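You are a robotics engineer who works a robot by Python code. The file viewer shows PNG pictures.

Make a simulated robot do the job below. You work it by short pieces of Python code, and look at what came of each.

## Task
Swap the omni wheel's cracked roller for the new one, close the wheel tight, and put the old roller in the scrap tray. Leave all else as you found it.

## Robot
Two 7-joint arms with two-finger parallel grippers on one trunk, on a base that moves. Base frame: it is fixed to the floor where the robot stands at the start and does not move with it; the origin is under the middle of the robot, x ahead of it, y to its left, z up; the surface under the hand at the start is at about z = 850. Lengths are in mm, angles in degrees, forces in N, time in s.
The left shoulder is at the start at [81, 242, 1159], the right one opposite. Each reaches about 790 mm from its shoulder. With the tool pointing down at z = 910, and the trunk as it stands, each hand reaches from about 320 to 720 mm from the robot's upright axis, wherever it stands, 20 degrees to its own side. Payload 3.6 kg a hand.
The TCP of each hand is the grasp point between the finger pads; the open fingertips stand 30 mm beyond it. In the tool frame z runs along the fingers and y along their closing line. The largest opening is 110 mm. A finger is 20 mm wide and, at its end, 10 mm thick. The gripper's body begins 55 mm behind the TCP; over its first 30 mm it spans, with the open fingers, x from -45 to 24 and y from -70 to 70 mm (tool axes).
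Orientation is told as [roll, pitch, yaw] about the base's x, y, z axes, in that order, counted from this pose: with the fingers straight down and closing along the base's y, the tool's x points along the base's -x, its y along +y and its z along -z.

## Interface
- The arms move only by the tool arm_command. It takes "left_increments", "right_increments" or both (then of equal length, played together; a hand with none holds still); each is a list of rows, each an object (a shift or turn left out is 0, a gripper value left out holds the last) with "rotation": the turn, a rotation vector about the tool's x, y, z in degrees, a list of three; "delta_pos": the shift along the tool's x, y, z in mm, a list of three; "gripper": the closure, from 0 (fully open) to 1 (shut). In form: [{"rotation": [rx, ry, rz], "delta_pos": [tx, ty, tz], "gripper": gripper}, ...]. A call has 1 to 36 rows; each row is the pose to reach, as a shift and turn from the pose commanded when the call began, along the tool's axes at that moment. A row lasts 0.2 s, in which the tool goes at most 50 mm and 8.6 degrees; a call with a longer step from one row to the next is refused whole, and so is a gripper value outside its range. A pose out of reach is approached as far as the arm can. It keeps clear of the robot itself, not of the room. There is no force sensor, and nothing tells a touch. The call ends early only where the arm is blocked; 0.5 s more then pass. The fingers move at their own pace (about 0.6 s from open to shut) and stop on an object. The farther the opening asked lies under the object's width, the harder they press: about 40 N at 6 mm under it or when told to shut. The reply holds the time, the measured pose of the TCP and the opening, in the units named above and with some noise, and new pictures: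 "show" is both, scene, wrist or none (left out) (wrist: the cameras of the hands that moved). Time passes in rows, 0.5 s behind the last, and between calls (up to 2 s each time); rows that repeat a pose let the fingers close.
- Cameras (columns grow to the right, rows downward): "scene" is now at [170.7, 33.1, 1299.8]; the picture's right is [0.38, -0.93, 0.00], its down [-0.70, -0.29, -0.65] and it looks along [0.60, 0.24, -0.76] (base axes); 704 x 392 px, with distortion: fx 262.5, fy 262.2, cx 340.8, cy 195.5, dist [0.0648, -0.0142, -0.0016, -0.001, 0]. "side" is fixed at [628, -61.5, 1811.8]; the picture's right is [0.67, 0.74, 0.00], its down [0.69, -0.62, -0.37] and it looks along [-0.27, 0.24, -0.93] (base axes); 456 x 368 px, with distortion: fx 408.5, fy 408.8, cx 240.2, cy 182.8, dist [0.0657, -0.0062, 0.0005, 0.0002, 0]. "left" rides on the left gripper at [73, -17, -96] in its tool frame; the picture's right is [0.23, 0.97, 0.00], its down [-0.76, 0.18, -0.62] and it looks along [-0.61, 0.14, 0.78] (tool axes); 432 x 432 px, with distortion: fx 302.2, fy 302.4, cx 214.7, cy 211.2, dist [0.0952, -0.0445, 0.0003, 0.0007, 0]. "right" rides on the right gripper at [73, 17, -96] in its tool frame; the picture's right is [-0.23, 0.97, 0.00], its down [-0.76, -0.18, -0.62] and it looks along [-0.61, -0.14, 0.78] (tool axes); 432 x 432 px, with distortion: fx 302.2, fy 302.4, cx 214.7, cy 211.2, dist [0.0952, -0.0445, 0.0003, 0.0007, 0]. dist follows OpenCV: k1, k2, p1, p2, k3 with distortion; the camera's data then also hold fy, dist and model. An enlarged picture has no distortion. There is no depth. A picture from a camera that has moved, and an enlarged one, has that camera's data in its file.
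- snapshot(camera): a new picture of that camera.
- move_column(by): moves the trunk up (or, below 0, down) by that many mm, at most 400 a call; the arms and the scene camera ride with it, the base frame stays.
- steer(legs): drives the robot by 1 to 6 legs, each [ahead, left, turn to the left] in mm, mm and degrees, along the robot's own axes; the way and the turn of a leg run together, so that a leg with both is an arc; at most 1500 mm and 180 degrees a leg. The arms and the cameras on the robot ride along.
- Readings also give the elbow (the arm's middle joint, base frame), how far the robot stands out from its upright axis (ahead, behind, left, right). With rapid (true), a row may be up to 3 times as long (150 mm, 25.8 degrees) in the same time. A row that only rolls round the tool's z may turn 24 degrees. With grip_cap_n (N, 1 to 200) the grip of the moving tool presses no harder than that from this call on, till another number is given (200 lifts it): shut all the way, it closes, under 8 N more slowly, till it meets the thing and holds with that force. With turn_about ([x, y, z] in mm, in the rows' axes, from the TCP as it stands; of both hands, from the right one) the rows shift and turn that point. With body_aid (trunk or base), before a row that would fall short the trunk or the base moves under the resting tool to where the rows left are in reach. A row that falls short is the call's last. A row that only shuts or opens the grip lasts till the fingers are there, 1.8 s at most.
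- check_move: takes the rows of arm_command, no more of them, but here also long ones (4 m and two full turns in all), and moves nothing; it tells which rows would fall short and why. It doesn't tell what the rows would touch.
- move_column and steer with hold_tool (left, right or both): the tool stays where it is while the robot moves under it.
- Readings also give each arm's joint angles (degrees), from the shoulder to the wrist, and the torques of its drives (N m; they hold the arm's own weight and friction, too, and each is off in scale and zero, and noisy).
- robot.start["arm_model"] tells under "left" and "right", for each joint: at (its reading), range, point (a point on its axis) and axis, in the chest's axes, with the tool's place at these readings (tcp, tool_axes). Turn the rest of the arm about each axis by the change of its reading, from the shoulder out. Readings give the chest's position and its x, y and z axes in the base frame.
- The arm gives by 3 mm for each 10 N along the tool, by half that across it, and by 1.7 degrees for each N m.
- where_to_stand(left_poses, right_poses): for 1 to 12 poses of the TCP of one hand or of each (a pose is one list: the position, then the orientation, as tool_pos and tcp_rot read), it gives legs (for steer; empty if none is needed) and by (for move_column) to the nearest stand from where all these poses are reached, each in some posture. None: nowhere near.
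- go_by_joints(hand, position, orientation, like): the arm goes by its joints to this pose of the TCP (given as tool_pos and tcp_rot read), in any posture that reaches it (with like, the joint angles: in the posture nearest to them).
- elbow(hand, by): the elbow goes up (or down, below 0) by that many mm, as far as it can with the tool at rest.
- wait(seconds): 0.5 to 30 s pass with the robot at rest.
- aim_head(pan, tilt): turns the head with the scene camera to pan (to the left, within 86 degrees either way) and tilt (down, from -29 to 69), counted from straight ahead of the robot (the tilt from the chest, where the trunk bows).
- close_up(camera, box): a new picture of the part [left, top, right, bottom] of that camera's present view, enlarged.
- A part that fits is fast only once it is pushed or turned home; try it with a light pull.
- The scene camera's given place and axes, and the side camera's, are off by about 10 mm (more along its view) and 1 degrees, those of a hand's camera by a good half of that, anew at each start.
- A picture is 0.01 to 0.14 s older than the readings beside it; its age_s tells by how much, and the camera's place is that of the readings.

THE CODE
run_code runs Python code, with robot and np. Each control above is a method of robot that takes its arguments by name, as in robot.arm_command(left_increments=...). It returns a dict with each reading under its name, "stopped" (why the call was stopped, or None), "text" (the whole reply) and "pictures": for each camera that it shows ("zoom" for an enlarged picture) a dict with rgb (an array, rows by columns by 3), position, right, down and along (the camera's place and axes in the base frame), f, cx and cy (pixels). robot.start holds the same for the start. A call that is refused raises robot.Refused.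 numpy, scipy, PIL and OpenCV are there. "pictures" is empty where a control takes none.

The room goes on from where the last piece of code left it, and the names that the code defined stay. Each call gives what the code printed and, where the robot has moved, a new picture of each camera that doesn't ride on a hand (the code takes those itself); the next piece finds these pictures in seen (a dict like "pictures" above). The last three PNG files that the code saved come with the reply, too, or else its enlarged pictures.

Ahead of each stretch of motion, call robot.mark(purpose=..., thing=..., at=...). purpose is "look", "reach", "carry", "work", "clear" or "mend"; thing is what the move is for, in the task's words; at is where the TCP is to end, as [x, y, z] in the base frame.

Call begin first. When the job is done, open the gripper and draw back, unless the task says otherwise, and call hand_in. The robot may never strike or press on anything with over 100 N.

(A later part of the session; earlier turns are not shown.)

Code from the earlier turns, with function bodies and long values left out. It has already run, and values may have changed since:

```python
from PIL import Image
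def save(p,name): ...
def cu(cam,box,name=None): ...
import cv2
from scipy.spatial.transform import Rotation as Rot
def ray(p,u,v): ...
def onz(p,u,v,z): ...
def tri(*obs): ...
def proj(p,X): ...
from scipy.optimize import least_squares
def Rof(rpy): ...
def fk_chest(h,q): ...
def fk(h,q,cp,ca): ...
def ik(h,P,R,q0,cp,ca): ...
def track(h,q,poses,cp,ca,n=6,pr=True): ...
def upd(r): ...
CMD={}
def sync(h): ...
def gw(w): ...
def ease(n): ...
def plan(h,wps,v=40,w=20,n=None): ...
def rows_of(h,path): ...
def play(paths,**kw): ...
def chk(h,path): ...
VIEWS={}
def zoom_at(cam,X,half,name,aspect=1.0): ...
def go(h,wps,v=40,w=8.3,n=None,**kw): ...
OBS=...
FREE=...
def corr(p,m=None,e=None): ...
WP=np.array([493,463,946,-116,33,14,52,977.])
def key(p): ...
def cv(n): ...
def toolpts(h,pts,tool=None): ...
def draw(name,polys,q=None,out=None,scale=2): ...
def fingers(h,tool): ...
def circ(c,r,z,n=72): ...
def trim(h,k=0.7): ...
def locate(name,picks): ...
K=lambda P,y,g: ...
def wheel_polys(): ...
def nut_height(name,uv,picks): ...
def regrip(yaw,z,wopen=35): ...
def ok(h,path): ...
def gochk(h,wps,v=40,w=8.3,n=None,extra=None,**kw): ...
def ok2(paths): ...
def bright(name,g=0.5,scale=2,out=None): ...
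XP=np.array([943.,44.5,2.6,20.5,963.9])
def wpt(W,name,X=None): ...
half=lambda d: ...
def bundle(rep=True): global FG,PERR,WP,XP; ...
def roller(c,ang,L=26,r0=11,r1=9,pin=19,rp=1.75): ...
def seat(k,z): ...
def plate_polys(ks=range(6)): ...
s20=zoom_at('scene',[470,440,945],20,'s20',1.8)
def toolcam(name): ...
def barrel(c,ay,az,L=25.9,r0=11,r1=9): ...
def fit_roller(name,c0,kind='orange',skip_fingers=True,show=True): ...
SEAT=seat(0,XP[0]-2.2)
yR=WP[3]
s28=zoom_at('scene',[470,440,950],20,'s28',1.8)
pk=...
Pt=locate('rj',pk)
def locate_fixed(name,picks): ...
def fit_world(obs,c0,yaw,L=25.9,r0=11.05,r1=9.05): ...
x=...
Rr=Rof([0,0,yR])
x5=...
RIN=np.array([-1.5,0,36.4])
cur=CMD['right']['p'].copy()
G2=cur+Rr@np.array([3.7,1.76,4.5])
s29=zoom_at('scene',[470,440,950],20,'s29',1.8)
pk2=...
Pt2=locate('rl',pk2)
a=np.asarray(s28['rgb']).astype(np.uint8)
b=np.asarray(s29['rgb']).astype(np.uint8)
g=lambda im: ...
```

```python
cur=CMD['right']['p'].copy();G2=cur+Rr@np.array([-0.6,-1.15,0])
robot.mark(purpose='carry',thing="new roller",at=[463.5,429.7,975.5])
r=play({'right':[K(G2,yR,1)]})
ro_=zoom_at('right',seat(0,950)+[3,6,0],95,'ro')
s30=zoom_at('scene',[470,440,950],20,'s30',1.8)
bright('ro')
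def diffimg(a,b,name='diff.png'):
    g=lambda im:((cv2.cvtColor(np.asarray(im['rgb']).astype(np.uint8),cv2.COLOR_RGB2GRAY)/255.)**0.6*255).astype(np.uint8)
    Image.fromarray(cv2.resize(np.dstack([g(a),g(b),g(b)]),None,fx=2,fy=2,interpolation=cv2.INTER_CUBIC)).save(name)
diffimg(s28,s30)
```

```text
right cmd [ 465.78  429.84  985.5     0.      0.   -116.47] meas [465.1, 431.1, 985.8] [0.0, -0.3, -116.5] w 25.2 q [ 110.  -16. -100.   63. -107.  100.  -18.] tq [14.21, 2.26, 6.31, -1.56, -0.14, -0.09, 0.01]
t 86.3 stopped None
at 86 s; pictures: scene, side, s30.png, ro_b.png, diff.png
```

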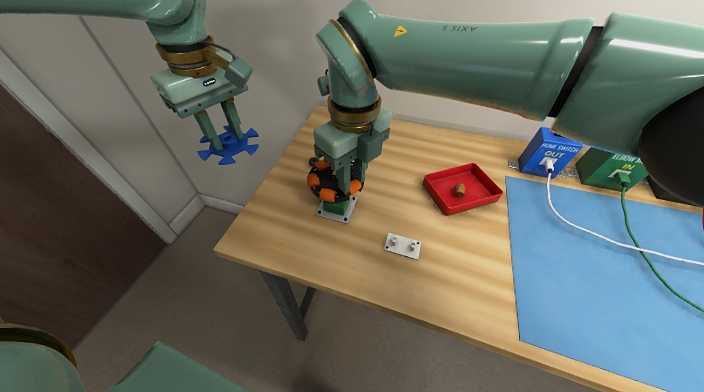

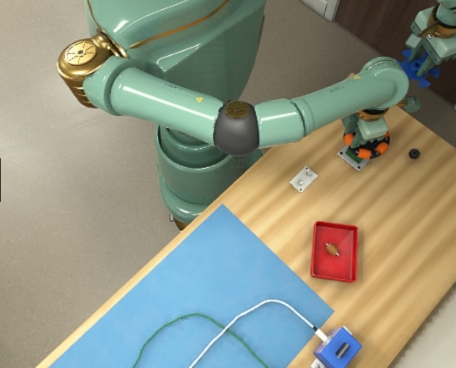

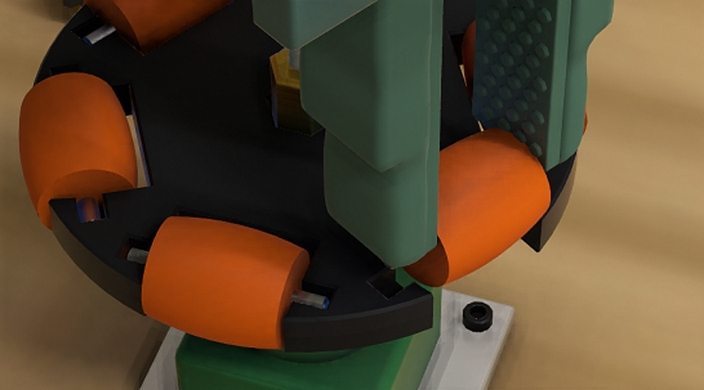

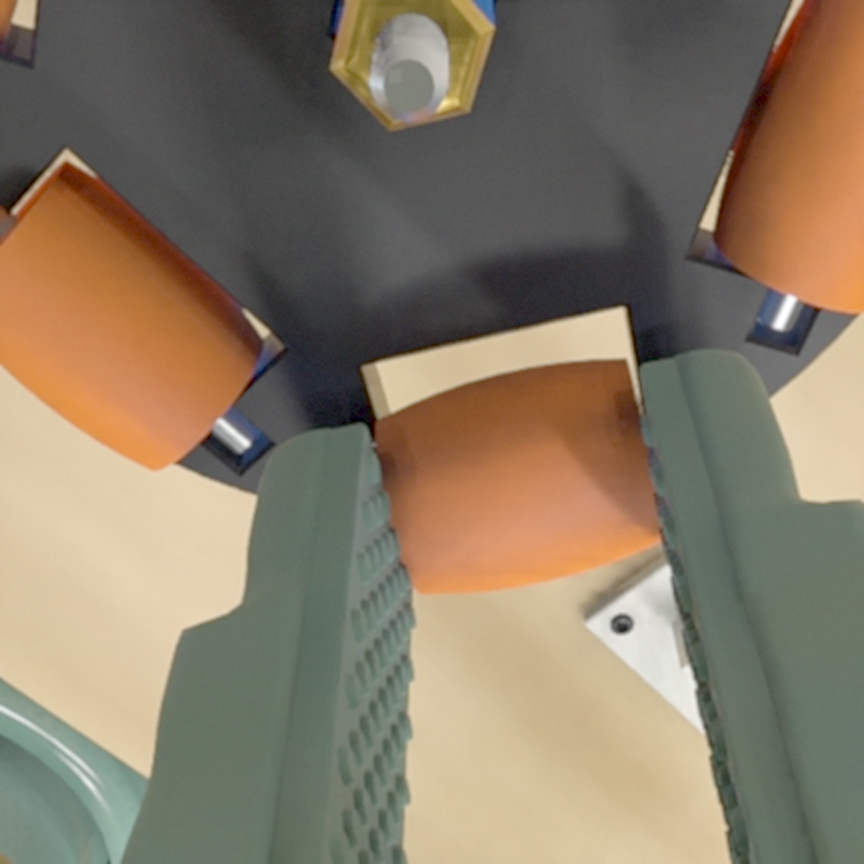

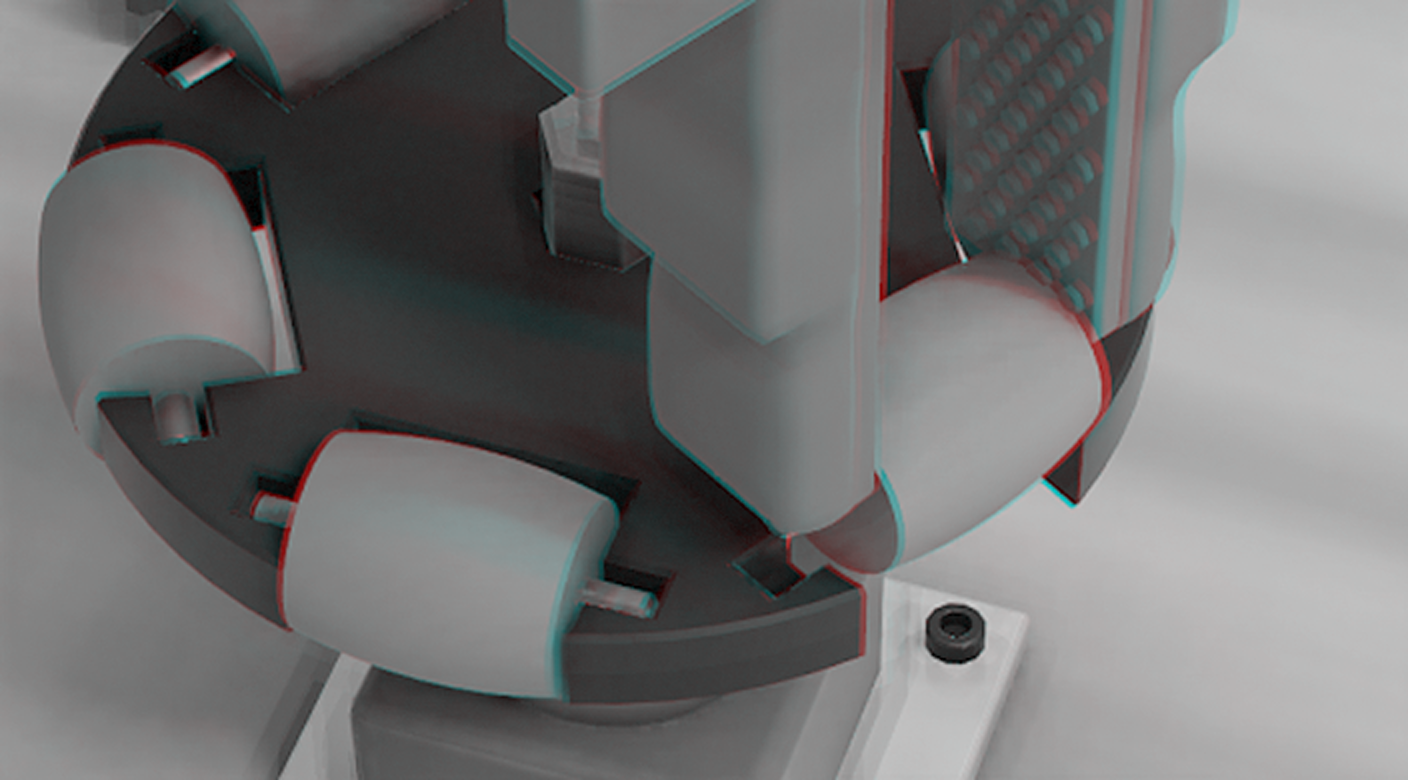

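```python
def rel_plate(name,picks):
    q=toolcam(name);X=np.array([wpt(WP,n) for n in picks]);uv=np.array(list(picks.values()),float)
    # widen the plate's windows a little (chamfer)
    for i,n in enumerate(picks):
        if n[0]=='B':
            a=np.radians(WP[3]+60*int(n[1]));X[i]+=np.array([-np.sin(a),np.cos(a),0])*(0.4 if n[3]=='+' else -0.4)
    Xl=(X-SEAT)@Rr
    def f(x): return np.r_[(proj(q,Rot.from_rotvec(x[3:],degrees=True).apply(Xl)+x[:3])-uv).ravel()/1.0,x[3:5]/0.3,x[5]/2]
    s=least_squares(f,np.array([0,0,45,0,0,0.]));print('seat in tool',s.x,'res',s.fun.round(1));return s.x
x=rel_plate('ro',half({'B0i-':(359,366),'B0i+':(629,303),'B1i-':(686,257),'B5i+':(289,350),'B5i-':(67,147),'S5+i':(275,443),'S5+o':(240,476),'S1-i':(746,339),'S1-o':(798,354),'B4i+':(34,69)}))
print('move needed (tool axes)',x[:3]-RIN)
x_=rel_plate('rc',{k:v for k,v in OBS['rc'].items() if k[0] in 'BS'})
```

```text
seat in tool [-3.33  0.19 46.93  0.03 -0.13 -0.68] res [ 0.7  1.2 -0.6  2.2  0.9 -0.2 -0.3 -0.3 -0.4  1.   0.4 -0.   1.3 -1.3  0.3 -0.3 -1.3 -0.9 -0.9 -1.5  0.1 -0.4 -0.3]
move needed (tool axes) [-1.83  0.19 10.53]
seat in tool [ 0.5   0.02 35.08  0.14 -0.15 -0.18] res [-2.   2.5 -0.3  1.   1.1 -0.5  0.1  0.8  0.8 -1.2  0.2 -1.8  0.1 -0.8  0.5 -0.5 -0.1]
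at 86 s; pictures: none, as the robot has not moved
```

```python
cur=CMD['right']['p'].copy();G2=cur+Rr@np.array([-1.7,0.1,5.5])
r=play({'right':[K(cur+Rr@np.array([-1.2,0.1,2]),yR+0.2,1),K(G2,yR+0.4,1)]})
rp=zoom_at('right',seat(0,950)+[3,6,0],95,'rp')
s31=zoom_at('scene',[470,440,950],20,'s31',1.8)
bright('rp');bright('s31',0.7);diffimg(s30,s31)
```

```text
right cmd [ 465.11  428.27  980.      0.      0.   -116.07] meas [464.3, 429.0, 979.3] [0.0, -0.2, -116.0] w 25.2 q [ 109.  -16. -100.   63. -107.  100.  -18.] tq [14.33, 2.83, 6.35, -1.56, -0.12, -0.09, 0.01]
t 87.0 stopped None
at 87 s; pictures: scene, side, rp_b.png, s31_b.png, diff.png
```

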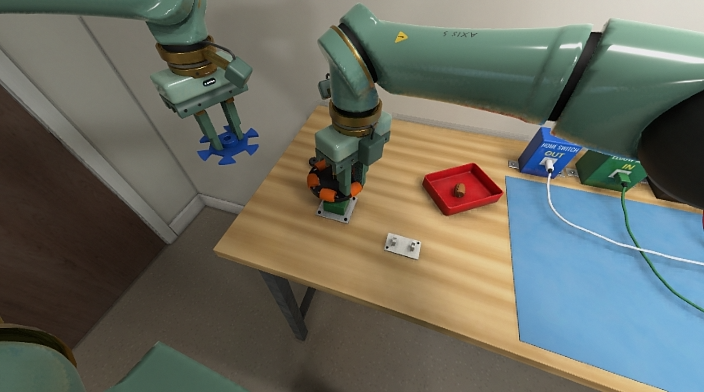

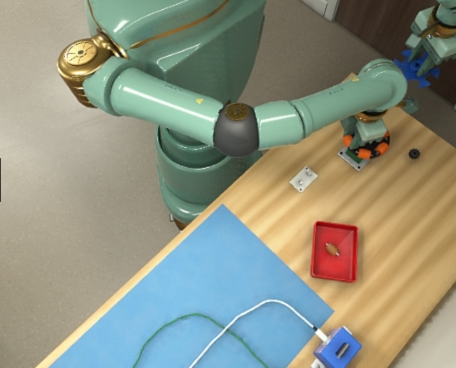

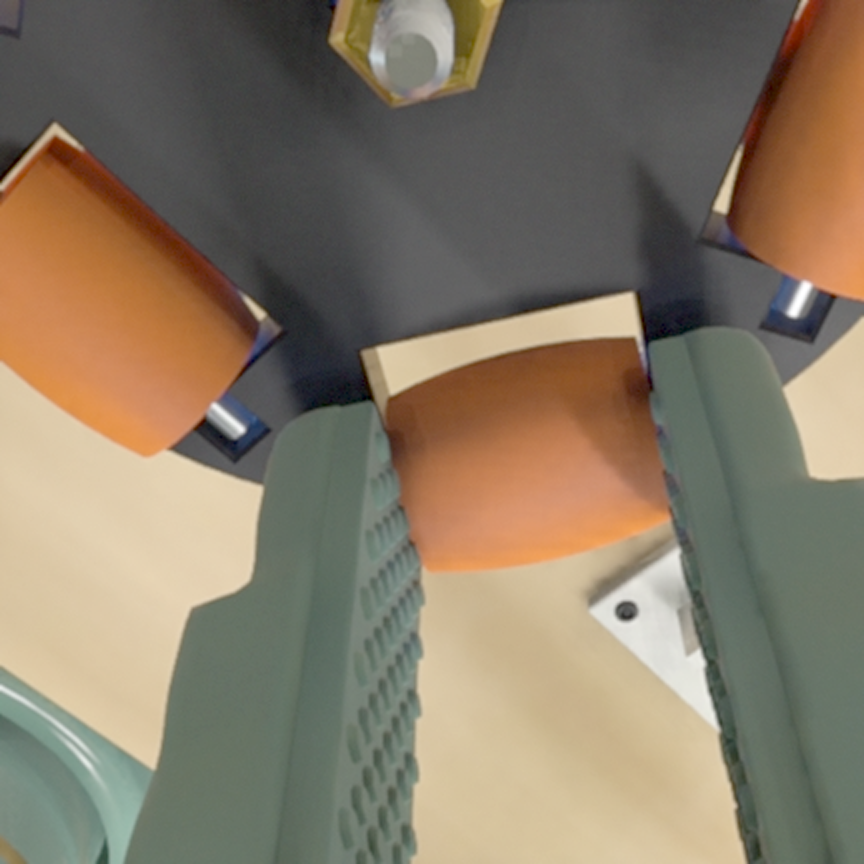

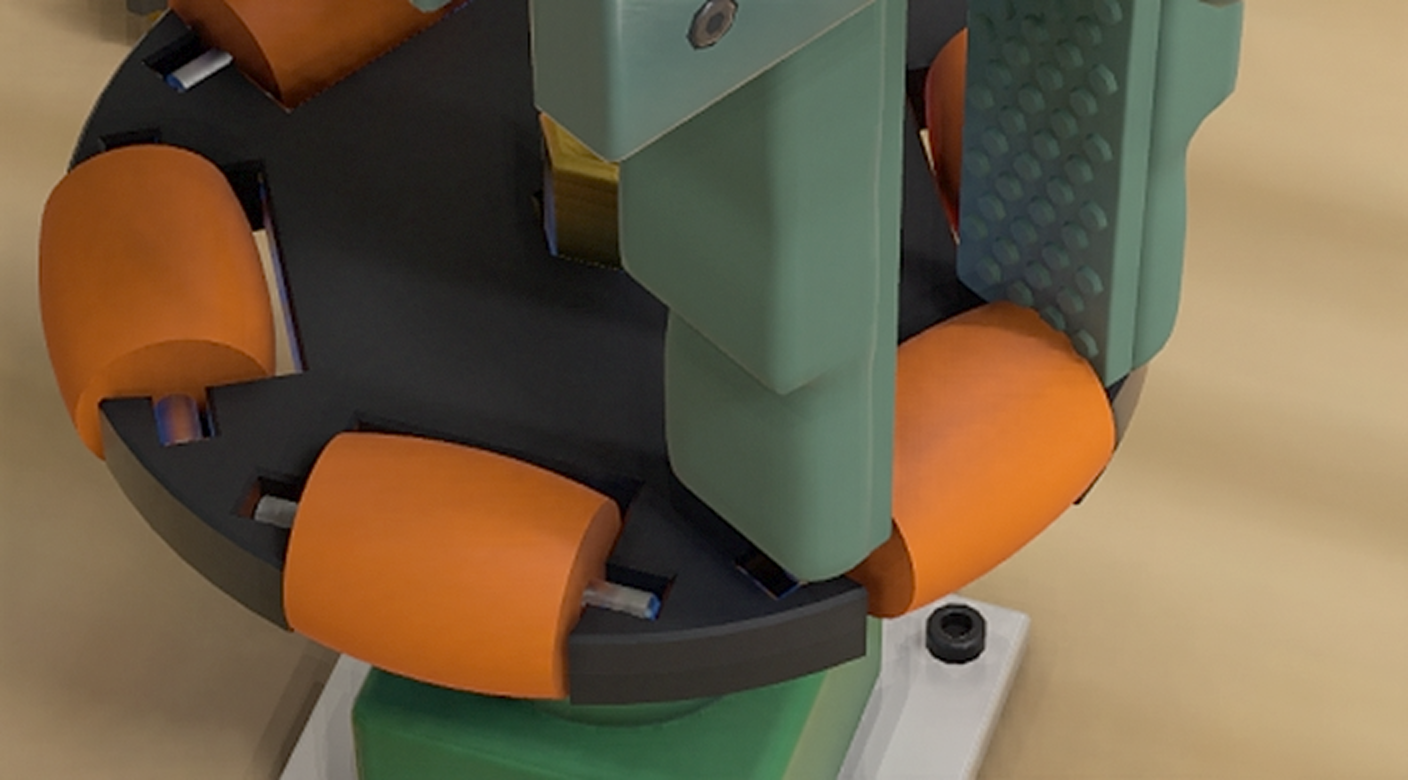

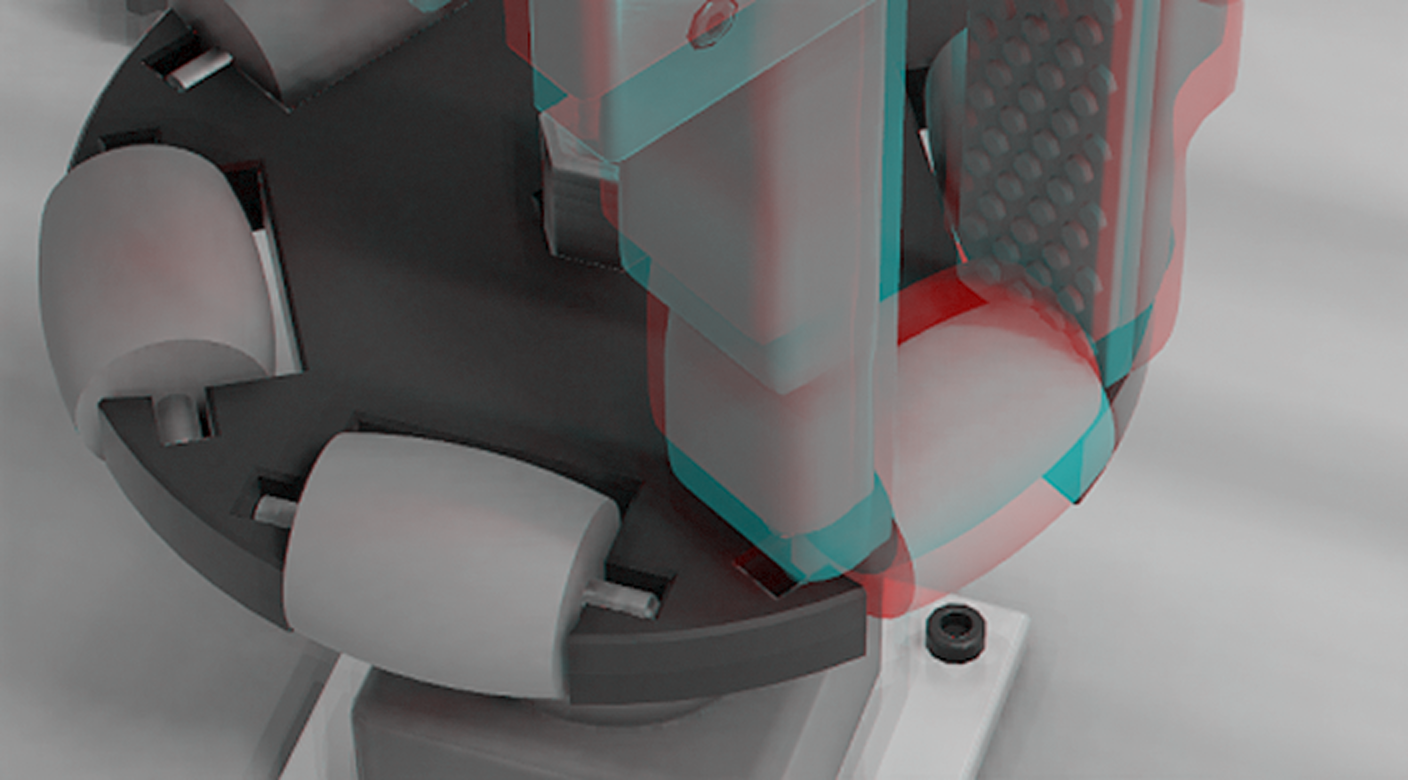

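```python
x=rel_plate('rp',half({'B0i-':(358,351),'B0i+':(638,288),'B1i-':(698,240),'B5i+':(286,332),'B5i-':(55,120),'S5+i':(271,429),'S5+o':(235,463),'S1-i':(759,326),'S1-o':(813,343),'B4i+':(20,36)}))
print('move needed (tool axes)',x[:3]-RIN)
# two-camera measure of the new roller now, and of the old one when seated
locate('rp',half({'B0i-':(358,351),'B0i+':(638,288),'B1i-':(698,240),'B5i+':(286,332),'B5i-':(55,120),'S5+i':(271,429),'S5+o':(235,463),'S1-i':(759,326),'S1-o':(813,343),'B4i+':(20,36),'stud':(409,62)}))
PERR[key(s31)]=PERR[key(s28)]
xa=fit_world([('rp',[(390,398),(450,369),(520,349),(580,340),(630,338),(428,570),(490,570),(560,560),(620,540),(665,520)]),
             ('s31',[(893,617),(960,582),(1040,528),(1110,458),(1114,430),(1095,365),(1050,320),(1003,300),(950,316),(900,344)])],SEAT+[0,0,4],yR,L=26.1,r1=9.2)
print('new',Rr.T@(xa[:3]-SEAT))
locate_fixed('s20',half({'B4i+':(301,327),'B4o+':(97,352),'B5o+':(563,598),'B3i+':(290,63),'b+-':(955,588),'B5i-':(352,371)}))
xb=fit_world([('rc',[(358,392),(450,360),(540,338),(630,326),(402,585),(470,586),(540,576),(610,558),(670,535)]),
             ('s20',[(880,606),(950,572),(1020,522),(1084,462),(1088,440),(1070,375),(1030,325),(980,305),(930,316),(895,332)])],SEAT,yR,L=26.1,r1=9.2)
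print('old',Rr.T@(xb[:3]-SEAT))
```

```text
seat in tool [ 0.21  0.43 40.73  0.04 -0.2  -0.14] res [ 0.7  0.8 -0.3  2.1  1.1  0.2 -0.6  0.  -0.4  0.8  0.2 -0.2  0.9 -1.6  0.5 -0.1 -1.3 -1.3 -0.6 -0.8  0.1 -0.7 -0.1]
move needed (tool axes) [1.71 0.43 4.33]
res [ 2.3  0.7 -2.4  3.7  2.  -0.3 -2.3 -1.1  1.3  2.2 -0.4 -0.2  0.2 -1.8  0.2  1.3 -1.7  0.3 -0.4 -3.4  0.7 -0.9] e [-1.45 -0.54  0.82 -0.07  0.   -0.25] tool read [464.3 429.  979.3] tool seen [462.59 428.55 980.19]
roller [462.86 425.92 944.54  -0.5    1.43] res [-0.9 -0.5  0.1 -0.  -0.5 -1.3 -0.5 -0.3  0.7  1.  -1.8  1.5  1.4 -1.1 -0.3 -2.1  0.2  0.1 -0.4  1.  -0.5  1.4]
new [-2.16  1.09 -5.04]
s20 res [-0.8 -1.4 -0.3  1.1 -0.6 -0.   0.6 -0.3 -0.4 -0.9  1.5  1.5] [-0.42 -0.14 -1.01 -0.   -0.04  0.05]
roller [462.53 428.09 938.62  -0.81  -0.05] res [-0.1  3.5  2.5 -1.8  0.9  0.8  1.4  0.7 -0.4 -0.4  1.3  1.9 -0.9  0.2  0.   0.2  1.8 -0.4 -0.1 -0.8 -0. ]
old [-0.36 -0.18  0.88]
at 87 s; pictures: none, as the robot has not moved
```

```python
cur=CMD['right']['p'].copy();G2=cur+Rr@np.array([1.3,0.2,2.2])
r=play({'right':[K(cur+Rr@np.array([1.2,0.2,0.6]),yR+0.4,1),K(G2,yR+0.4,1)]})
rq=zoom_at('right',seat(0,950)+[3,6,0],95,'rq')
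s32=zoom_at('scene',[470,440,950],20,'s32',1.8)
bright('rq');bright('s32',0.7);diffimg(s31,s32)
```

```text
right cmd [ 465.87  429.35  977.8     0.      0.   -116.07] meas [464.3, 430.2, 975.9] [0.0, -0.2, -116.0] w 25.2 q [ 109.  -16. -101.   63. -107.   99.  -18.] tq [13.83, 2.84, 6.29, -1.49, -0.05, 0.0, -0.03]
t 87.8 stopped None
at 88 s; pictures: scene, side, rq_b.png, s32_b.png, diff.png
```

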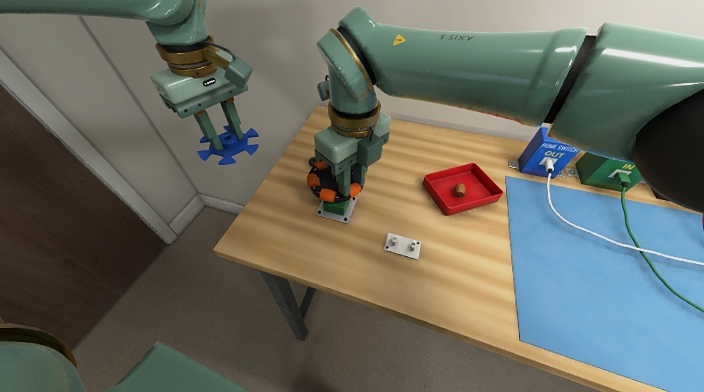

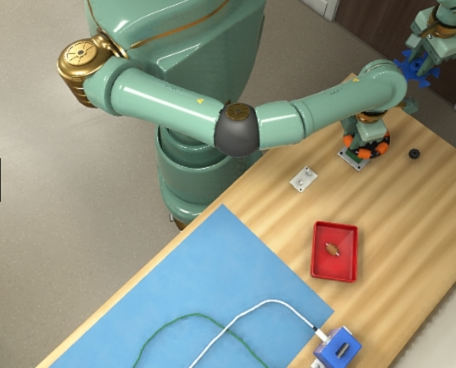

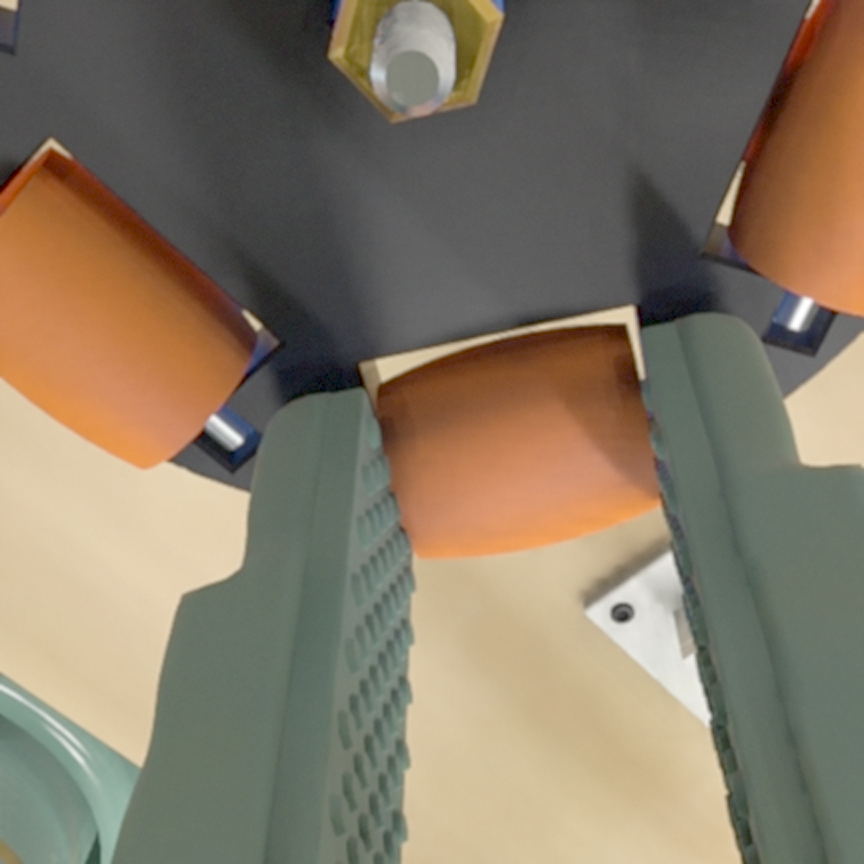

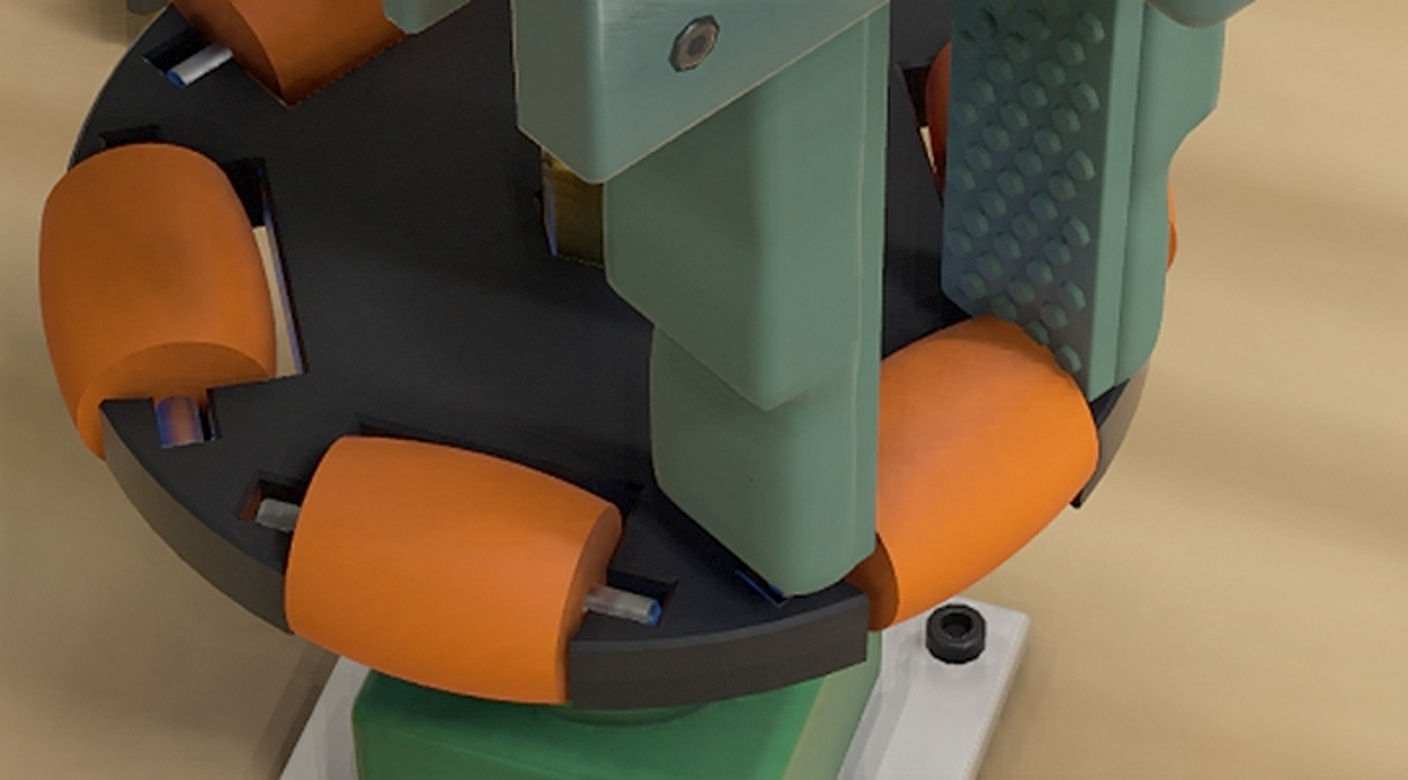

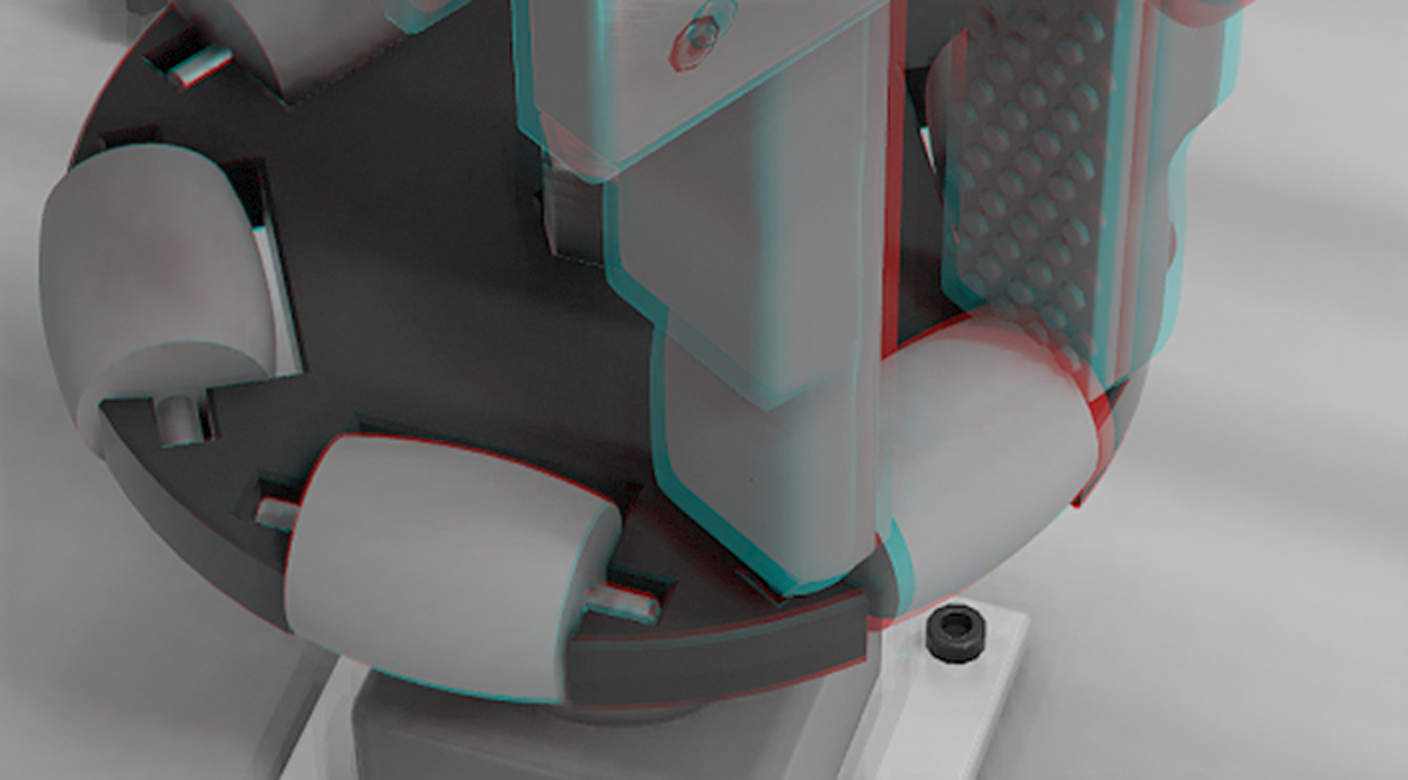

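```python
pk3=half({'B0i-':(357,362),'B0i+':(638,303),'B1i-':(699,256),'B5i+':(285,344),'B5i-':(51,137),'S5+o':(232,474),'S1-i':(761,340),'S1-o':(815,357),'B4i+':(16,52)})
x=rel_plate('rq',pk3);print('move needed (tool axes)',x[:3]-RIN)
locate('rq',dict(pk3,**half({'stud':(411,77),'r-+':(623,613)})))
PERR[key(s32)]=PERR[key(s28)]
xa=fit_world([('rq',[(381,384),(440,357),(510,335),(570,326),(622,324),(418,556),(480,556),(550,545),(610,527),(655,507)]),
             ('s32',[(880,630),(950,592),(1030,535),(1094,470),(1097,445),(1078,380),(1035,335),(985,315),(935,330),(885,358)])],SEAT+[0,0,2],yR,L=26.1,r1=9.2)
print('new',Rr.T@(xa[:3]-SEAT))
# same crop of old (seated) and new
A=np.asarray(s20['rgb']).astype(np.uint8);B=np.asarray(s32['rgb']).astype(np.uint8)
A=cv2.warpAffine(A,np.float32([[1,0,0],[0,1,19]]),(704,390))
diffimg({'rgb':A},{'rgb':B})
```

```text
seat in tool [-2.44  0.55 37.07 -0.12 -0.03 -0.14] res [ 0.4  2.  -0.1  1.6  1.2 -0.6 -1.   0.8  0.1 -0.2  1.1 -0.9  0.1 -0.2 -1.6 -1.4 -0.2 -1.  -0.4 -0.1 -0.1]
move needed (tool axes) [-0.94  0.55  0.67]
res [ 1.8  1.8 -2.2  2.9  2.2 -1.5 -3.1 -0.5  1.4  0.7  0.  -1.  -0.2  0.9 -2.  -0.2 -0.3 -4.4  1.   1.4  1.2 -0.1] e [-0.63  0.48  0.47 -0.02 -0.07 -0.21] tool read [464.3 430.2 975.9] tool seen [463.57 430.82 976.33]
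roller [463.15 427.58 941.63  -0.34   1.6 ] res [-0.9  0.1 -0.2 -0.3 -0.7 -1.5 -0.4  0.2  0.3  0.5 -2.   1.6  1.6 -1.1 -0.2 -1.8 -0.2  0.4 -0.4  0.9 -0.3  1.6]
new [-0.54  0.6  -2.13]
at 88 s; pictures: diff.png
```

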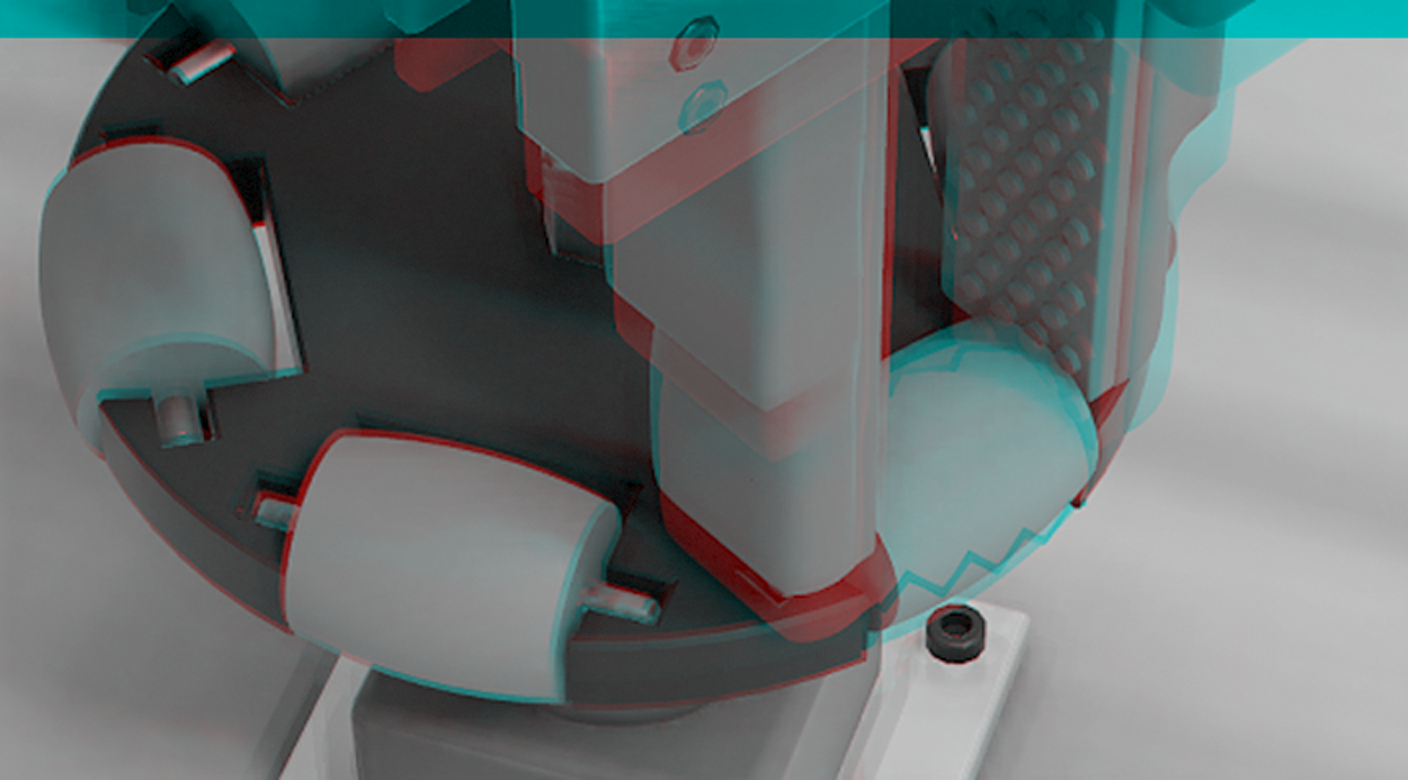

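```python
s33=zoom_at('scene',[462,428,942],11,'s33',1.8)
PERR[key(s33)]=PERR[key(s28)]
print(key(s20),key(s28),key(s31),key(s32),key(s33))
bright('s33',0.55)
draw('s32',fingers('right',rq['tool'])+plate_polys([0,5,4]))
rr=zoom_at('right',toolpts('right',[2,0,38])[0],50,'rr');bright('rr',0.6)
```

```text
('scene', np.float64(171.9), np.float64(322.5), np.float64(1300.4), np.float64(0.603), np.float64(0.24), np.float64(-0.761)) ('scene', np.float64(171.8), np.float64(322.3), np.float64(1300.4), np.float64(0.603), np.float64(0.24), np.float64(-0.761)) ('scene', np.float64(171.9), np.float64(322.4), np.float64(1300.4), np.float64(0.603), np.float64(0.24), np.float64(-0.761)) ('scene', np.float64(171.9), np.float64(322.5), np.float64(1300.4), np.float64(0.603), np.float64(0.24), np.float64(-0.761)) ('scene', np.float64(171.9), np.float64(322.5), np.float64(1300.4), np.float64(0.603), np.float64(0.24), np.float64(-0.761))
at 88 s; pictures: s32_o.png, rr.png, rr_b.png
```

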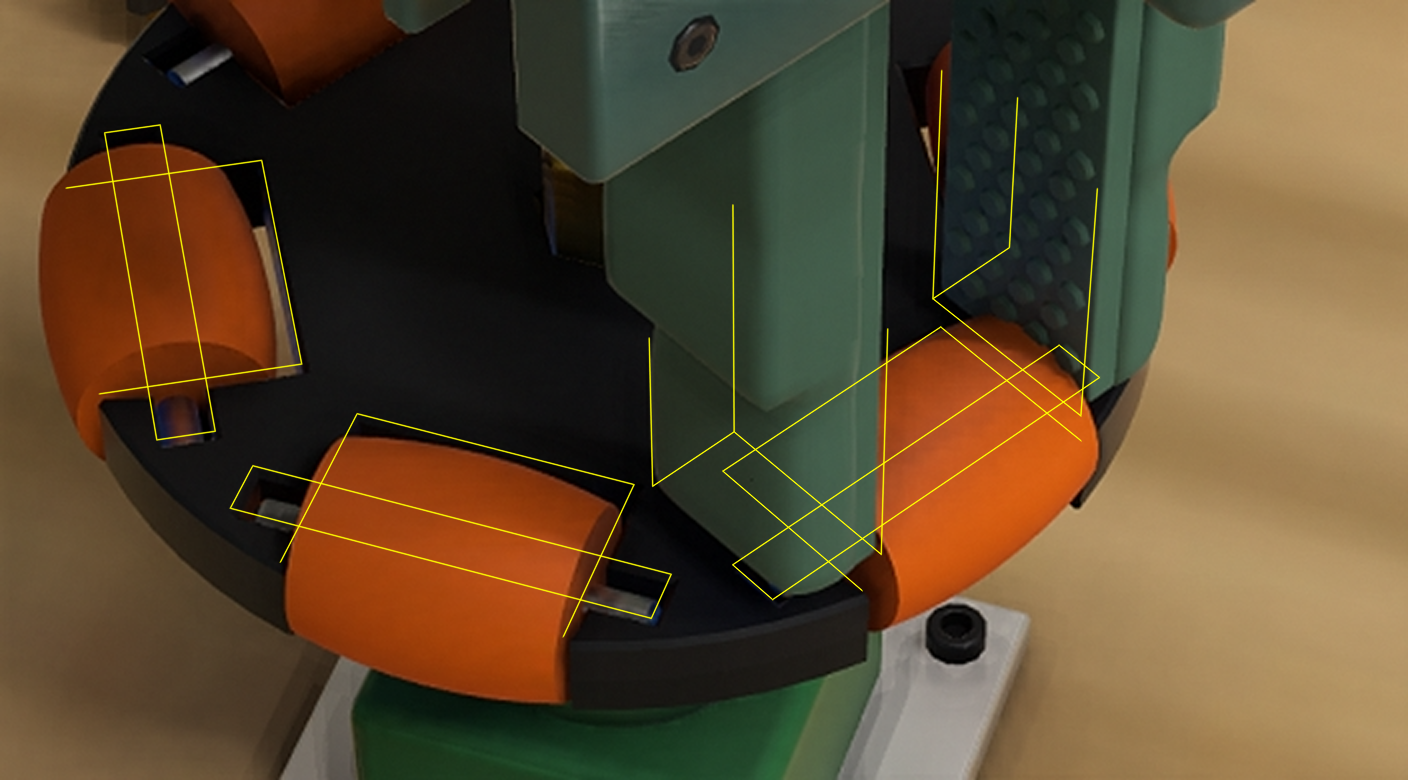

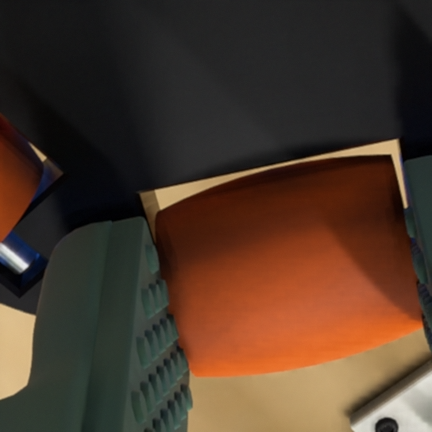

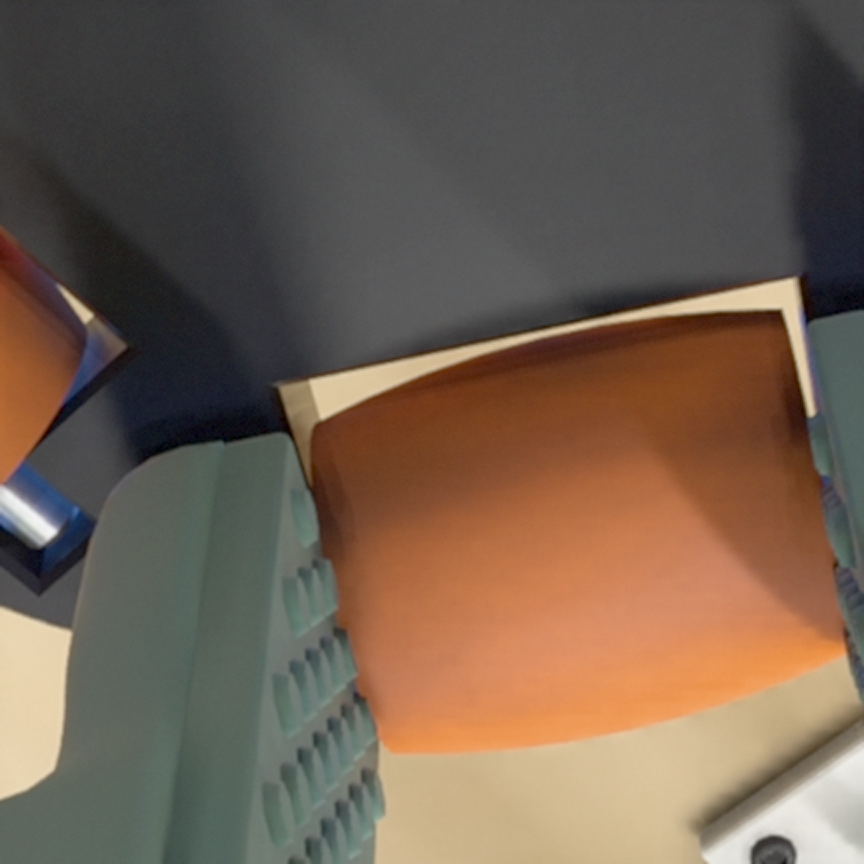

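```python
cur=CMD['right']['p'].copy()
robot.mark(purpose='clear',thing="new roller",at=[464,430,1010])
r=play({'right':[K(cur+[0,0,-0.6],yR+0.4,gw(29)),K(cur+[0,0,-0.6],yR+0.4,gw(35)),K(cur+[0,0,4],yR+0.4,gw(36)),K(cur+[0,0,18],yR+0.4,gw(38)),K(cur+[0,-3,32],yR+0.4,gw(40))]})
rs=zoom_at('right',seat(0,945)+[3,6,0],95,'rs')
s34=zoom_at('scene',[470,440,950],20,'s34',1.8)
bright('rs');bright('s34',0.7);diffimg(s28,s34)
```

```text
right cmd [ 465.87  426.35 1009.8     0.      0.   -116.07] meas [463.2, 427.4, 1008.0] [0.1, 0.1, -116.0] w 40.3 q [ 112.  -15.  -99.   64. -105.  102.  -19.] tq [13.84, 2.59, 6.08, -2.15, -0.08, 0.03, -0.05]
t 89.4 stopped None
at 89 s; pictures: scene, side, rs_b.png, s34_b.png, diff.png
```

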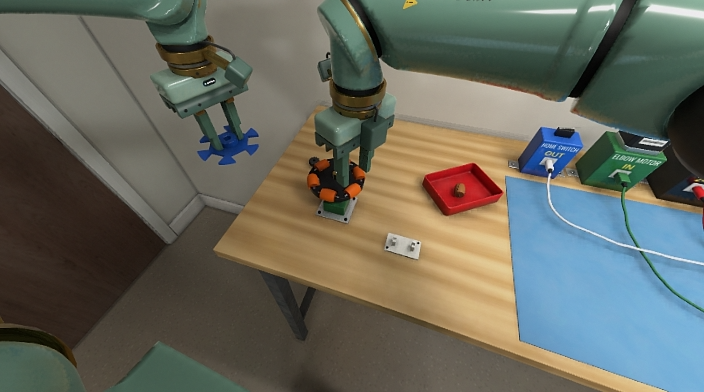

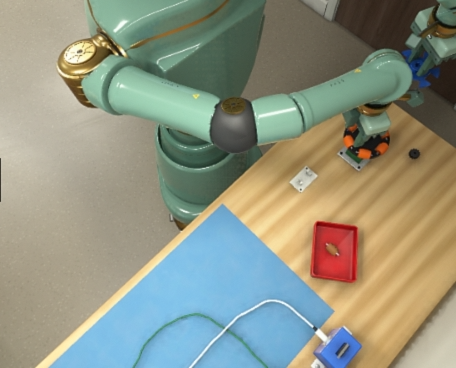

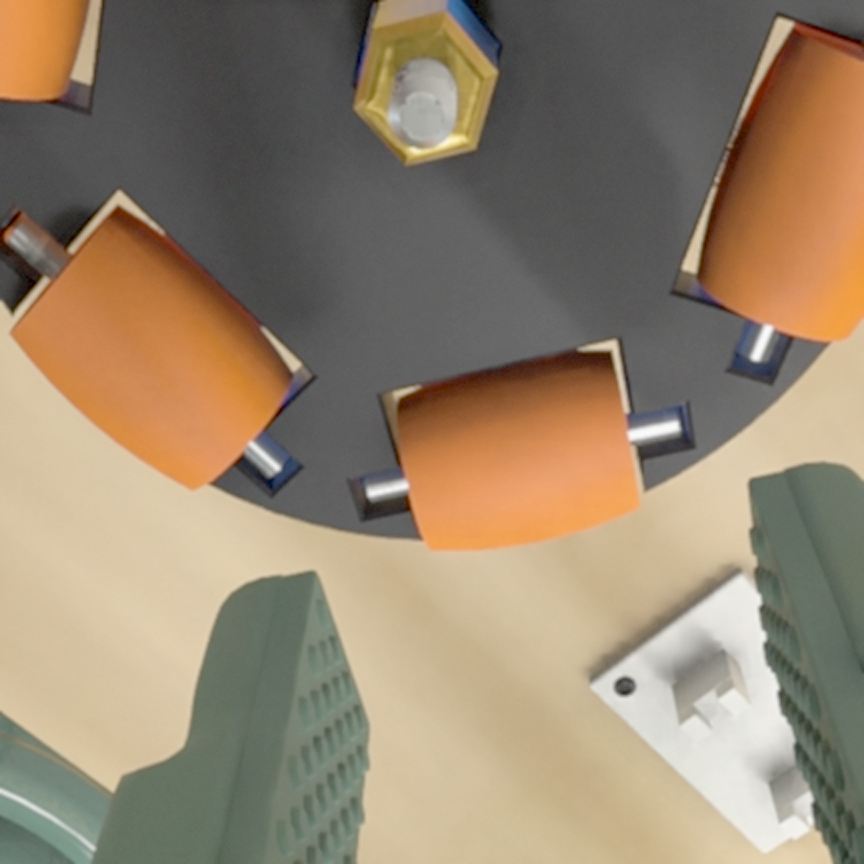

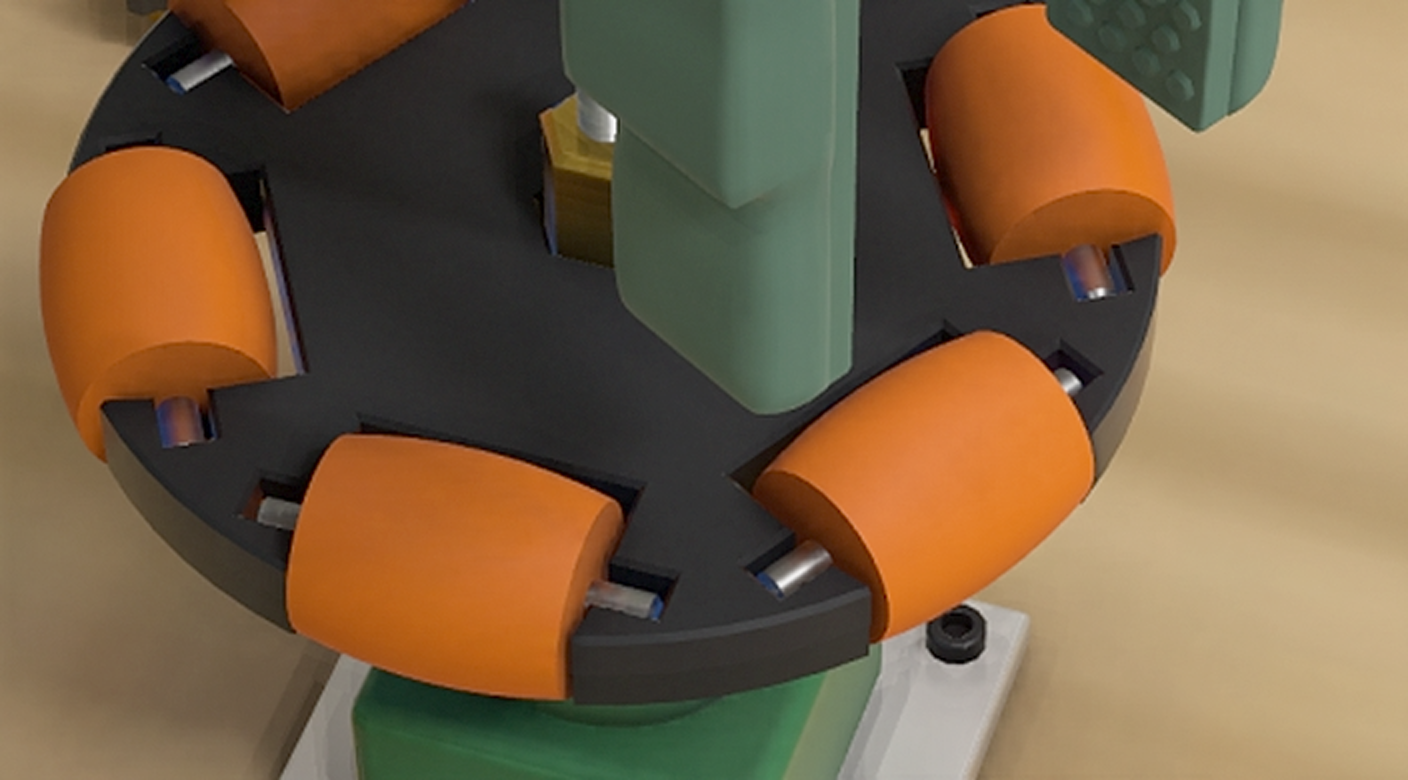

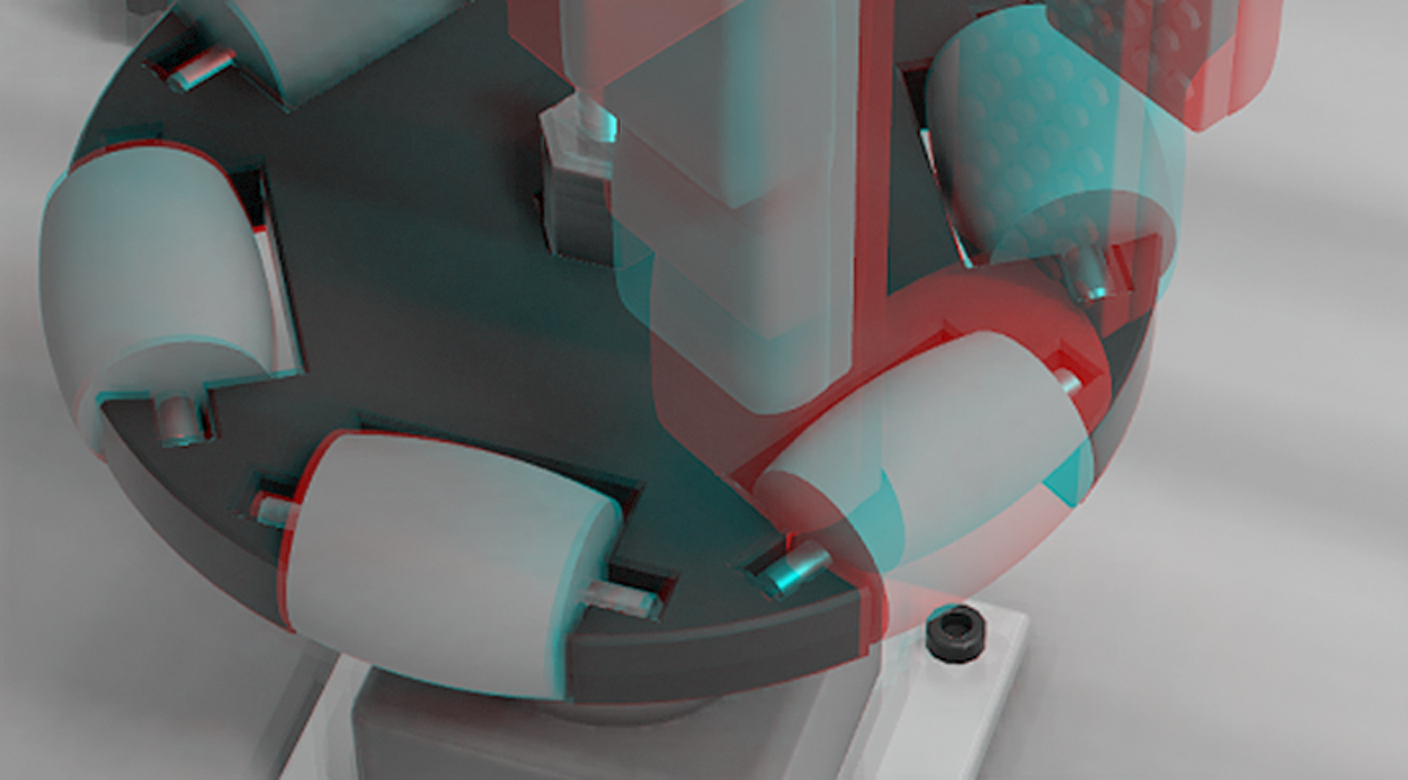

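```python
s35=zoom_at('scene',[483,468,945],25,'s35',1.8)
sd4=zoom_at('side',[483,468,945],28,'sd4',1.24)
lq=zoom_at('left',toolpts('left',[0,0,28])[0],130,'lq')
bright('s35',0.7);bright('sd4',0.7)
# cover corners as they sat in the tool frame when gripped
qo=toolcam('lo');COVT={n:None for n in ['0i-','0i+','1i-','1i+','2i-','3i+','4i-','5i+','5i-','0o-','0o+','1o-','1o+','5o+','5o-']}
Po=locate('lo',{'0i-':(318,115),'0i+':(196.5,70),'1i-':(156,78),'1i+':(67,157),'2i-':(60,189),'3i+':(213,327),'4i-':(245,322),'5i+':(340.5,144),'5i-':(343,246)})
Ro=Rof([-0.1,-0.2,70.0])
draw('lq',[((p-Po)@Ro) for p in wheel_polys()],q=toolcam('lq'))
```

```text
res [-0.2  0.4 -0.9  0.9 -0.4  0.  -0.4  0.2 -0.4 -0.6  2.2 -0.7  0.2  0.4 -1.2 -0.5  1.7 -0.4] e [ 0.39 -0.65 -0.18 -0.02 -0.01  0.12] tool read [481.7 468.1 977.5] tool seen [481.94 467.43 977.29]
at 89 s; pictures: s35_b.png, sd4_b.png, lq_o.png
```

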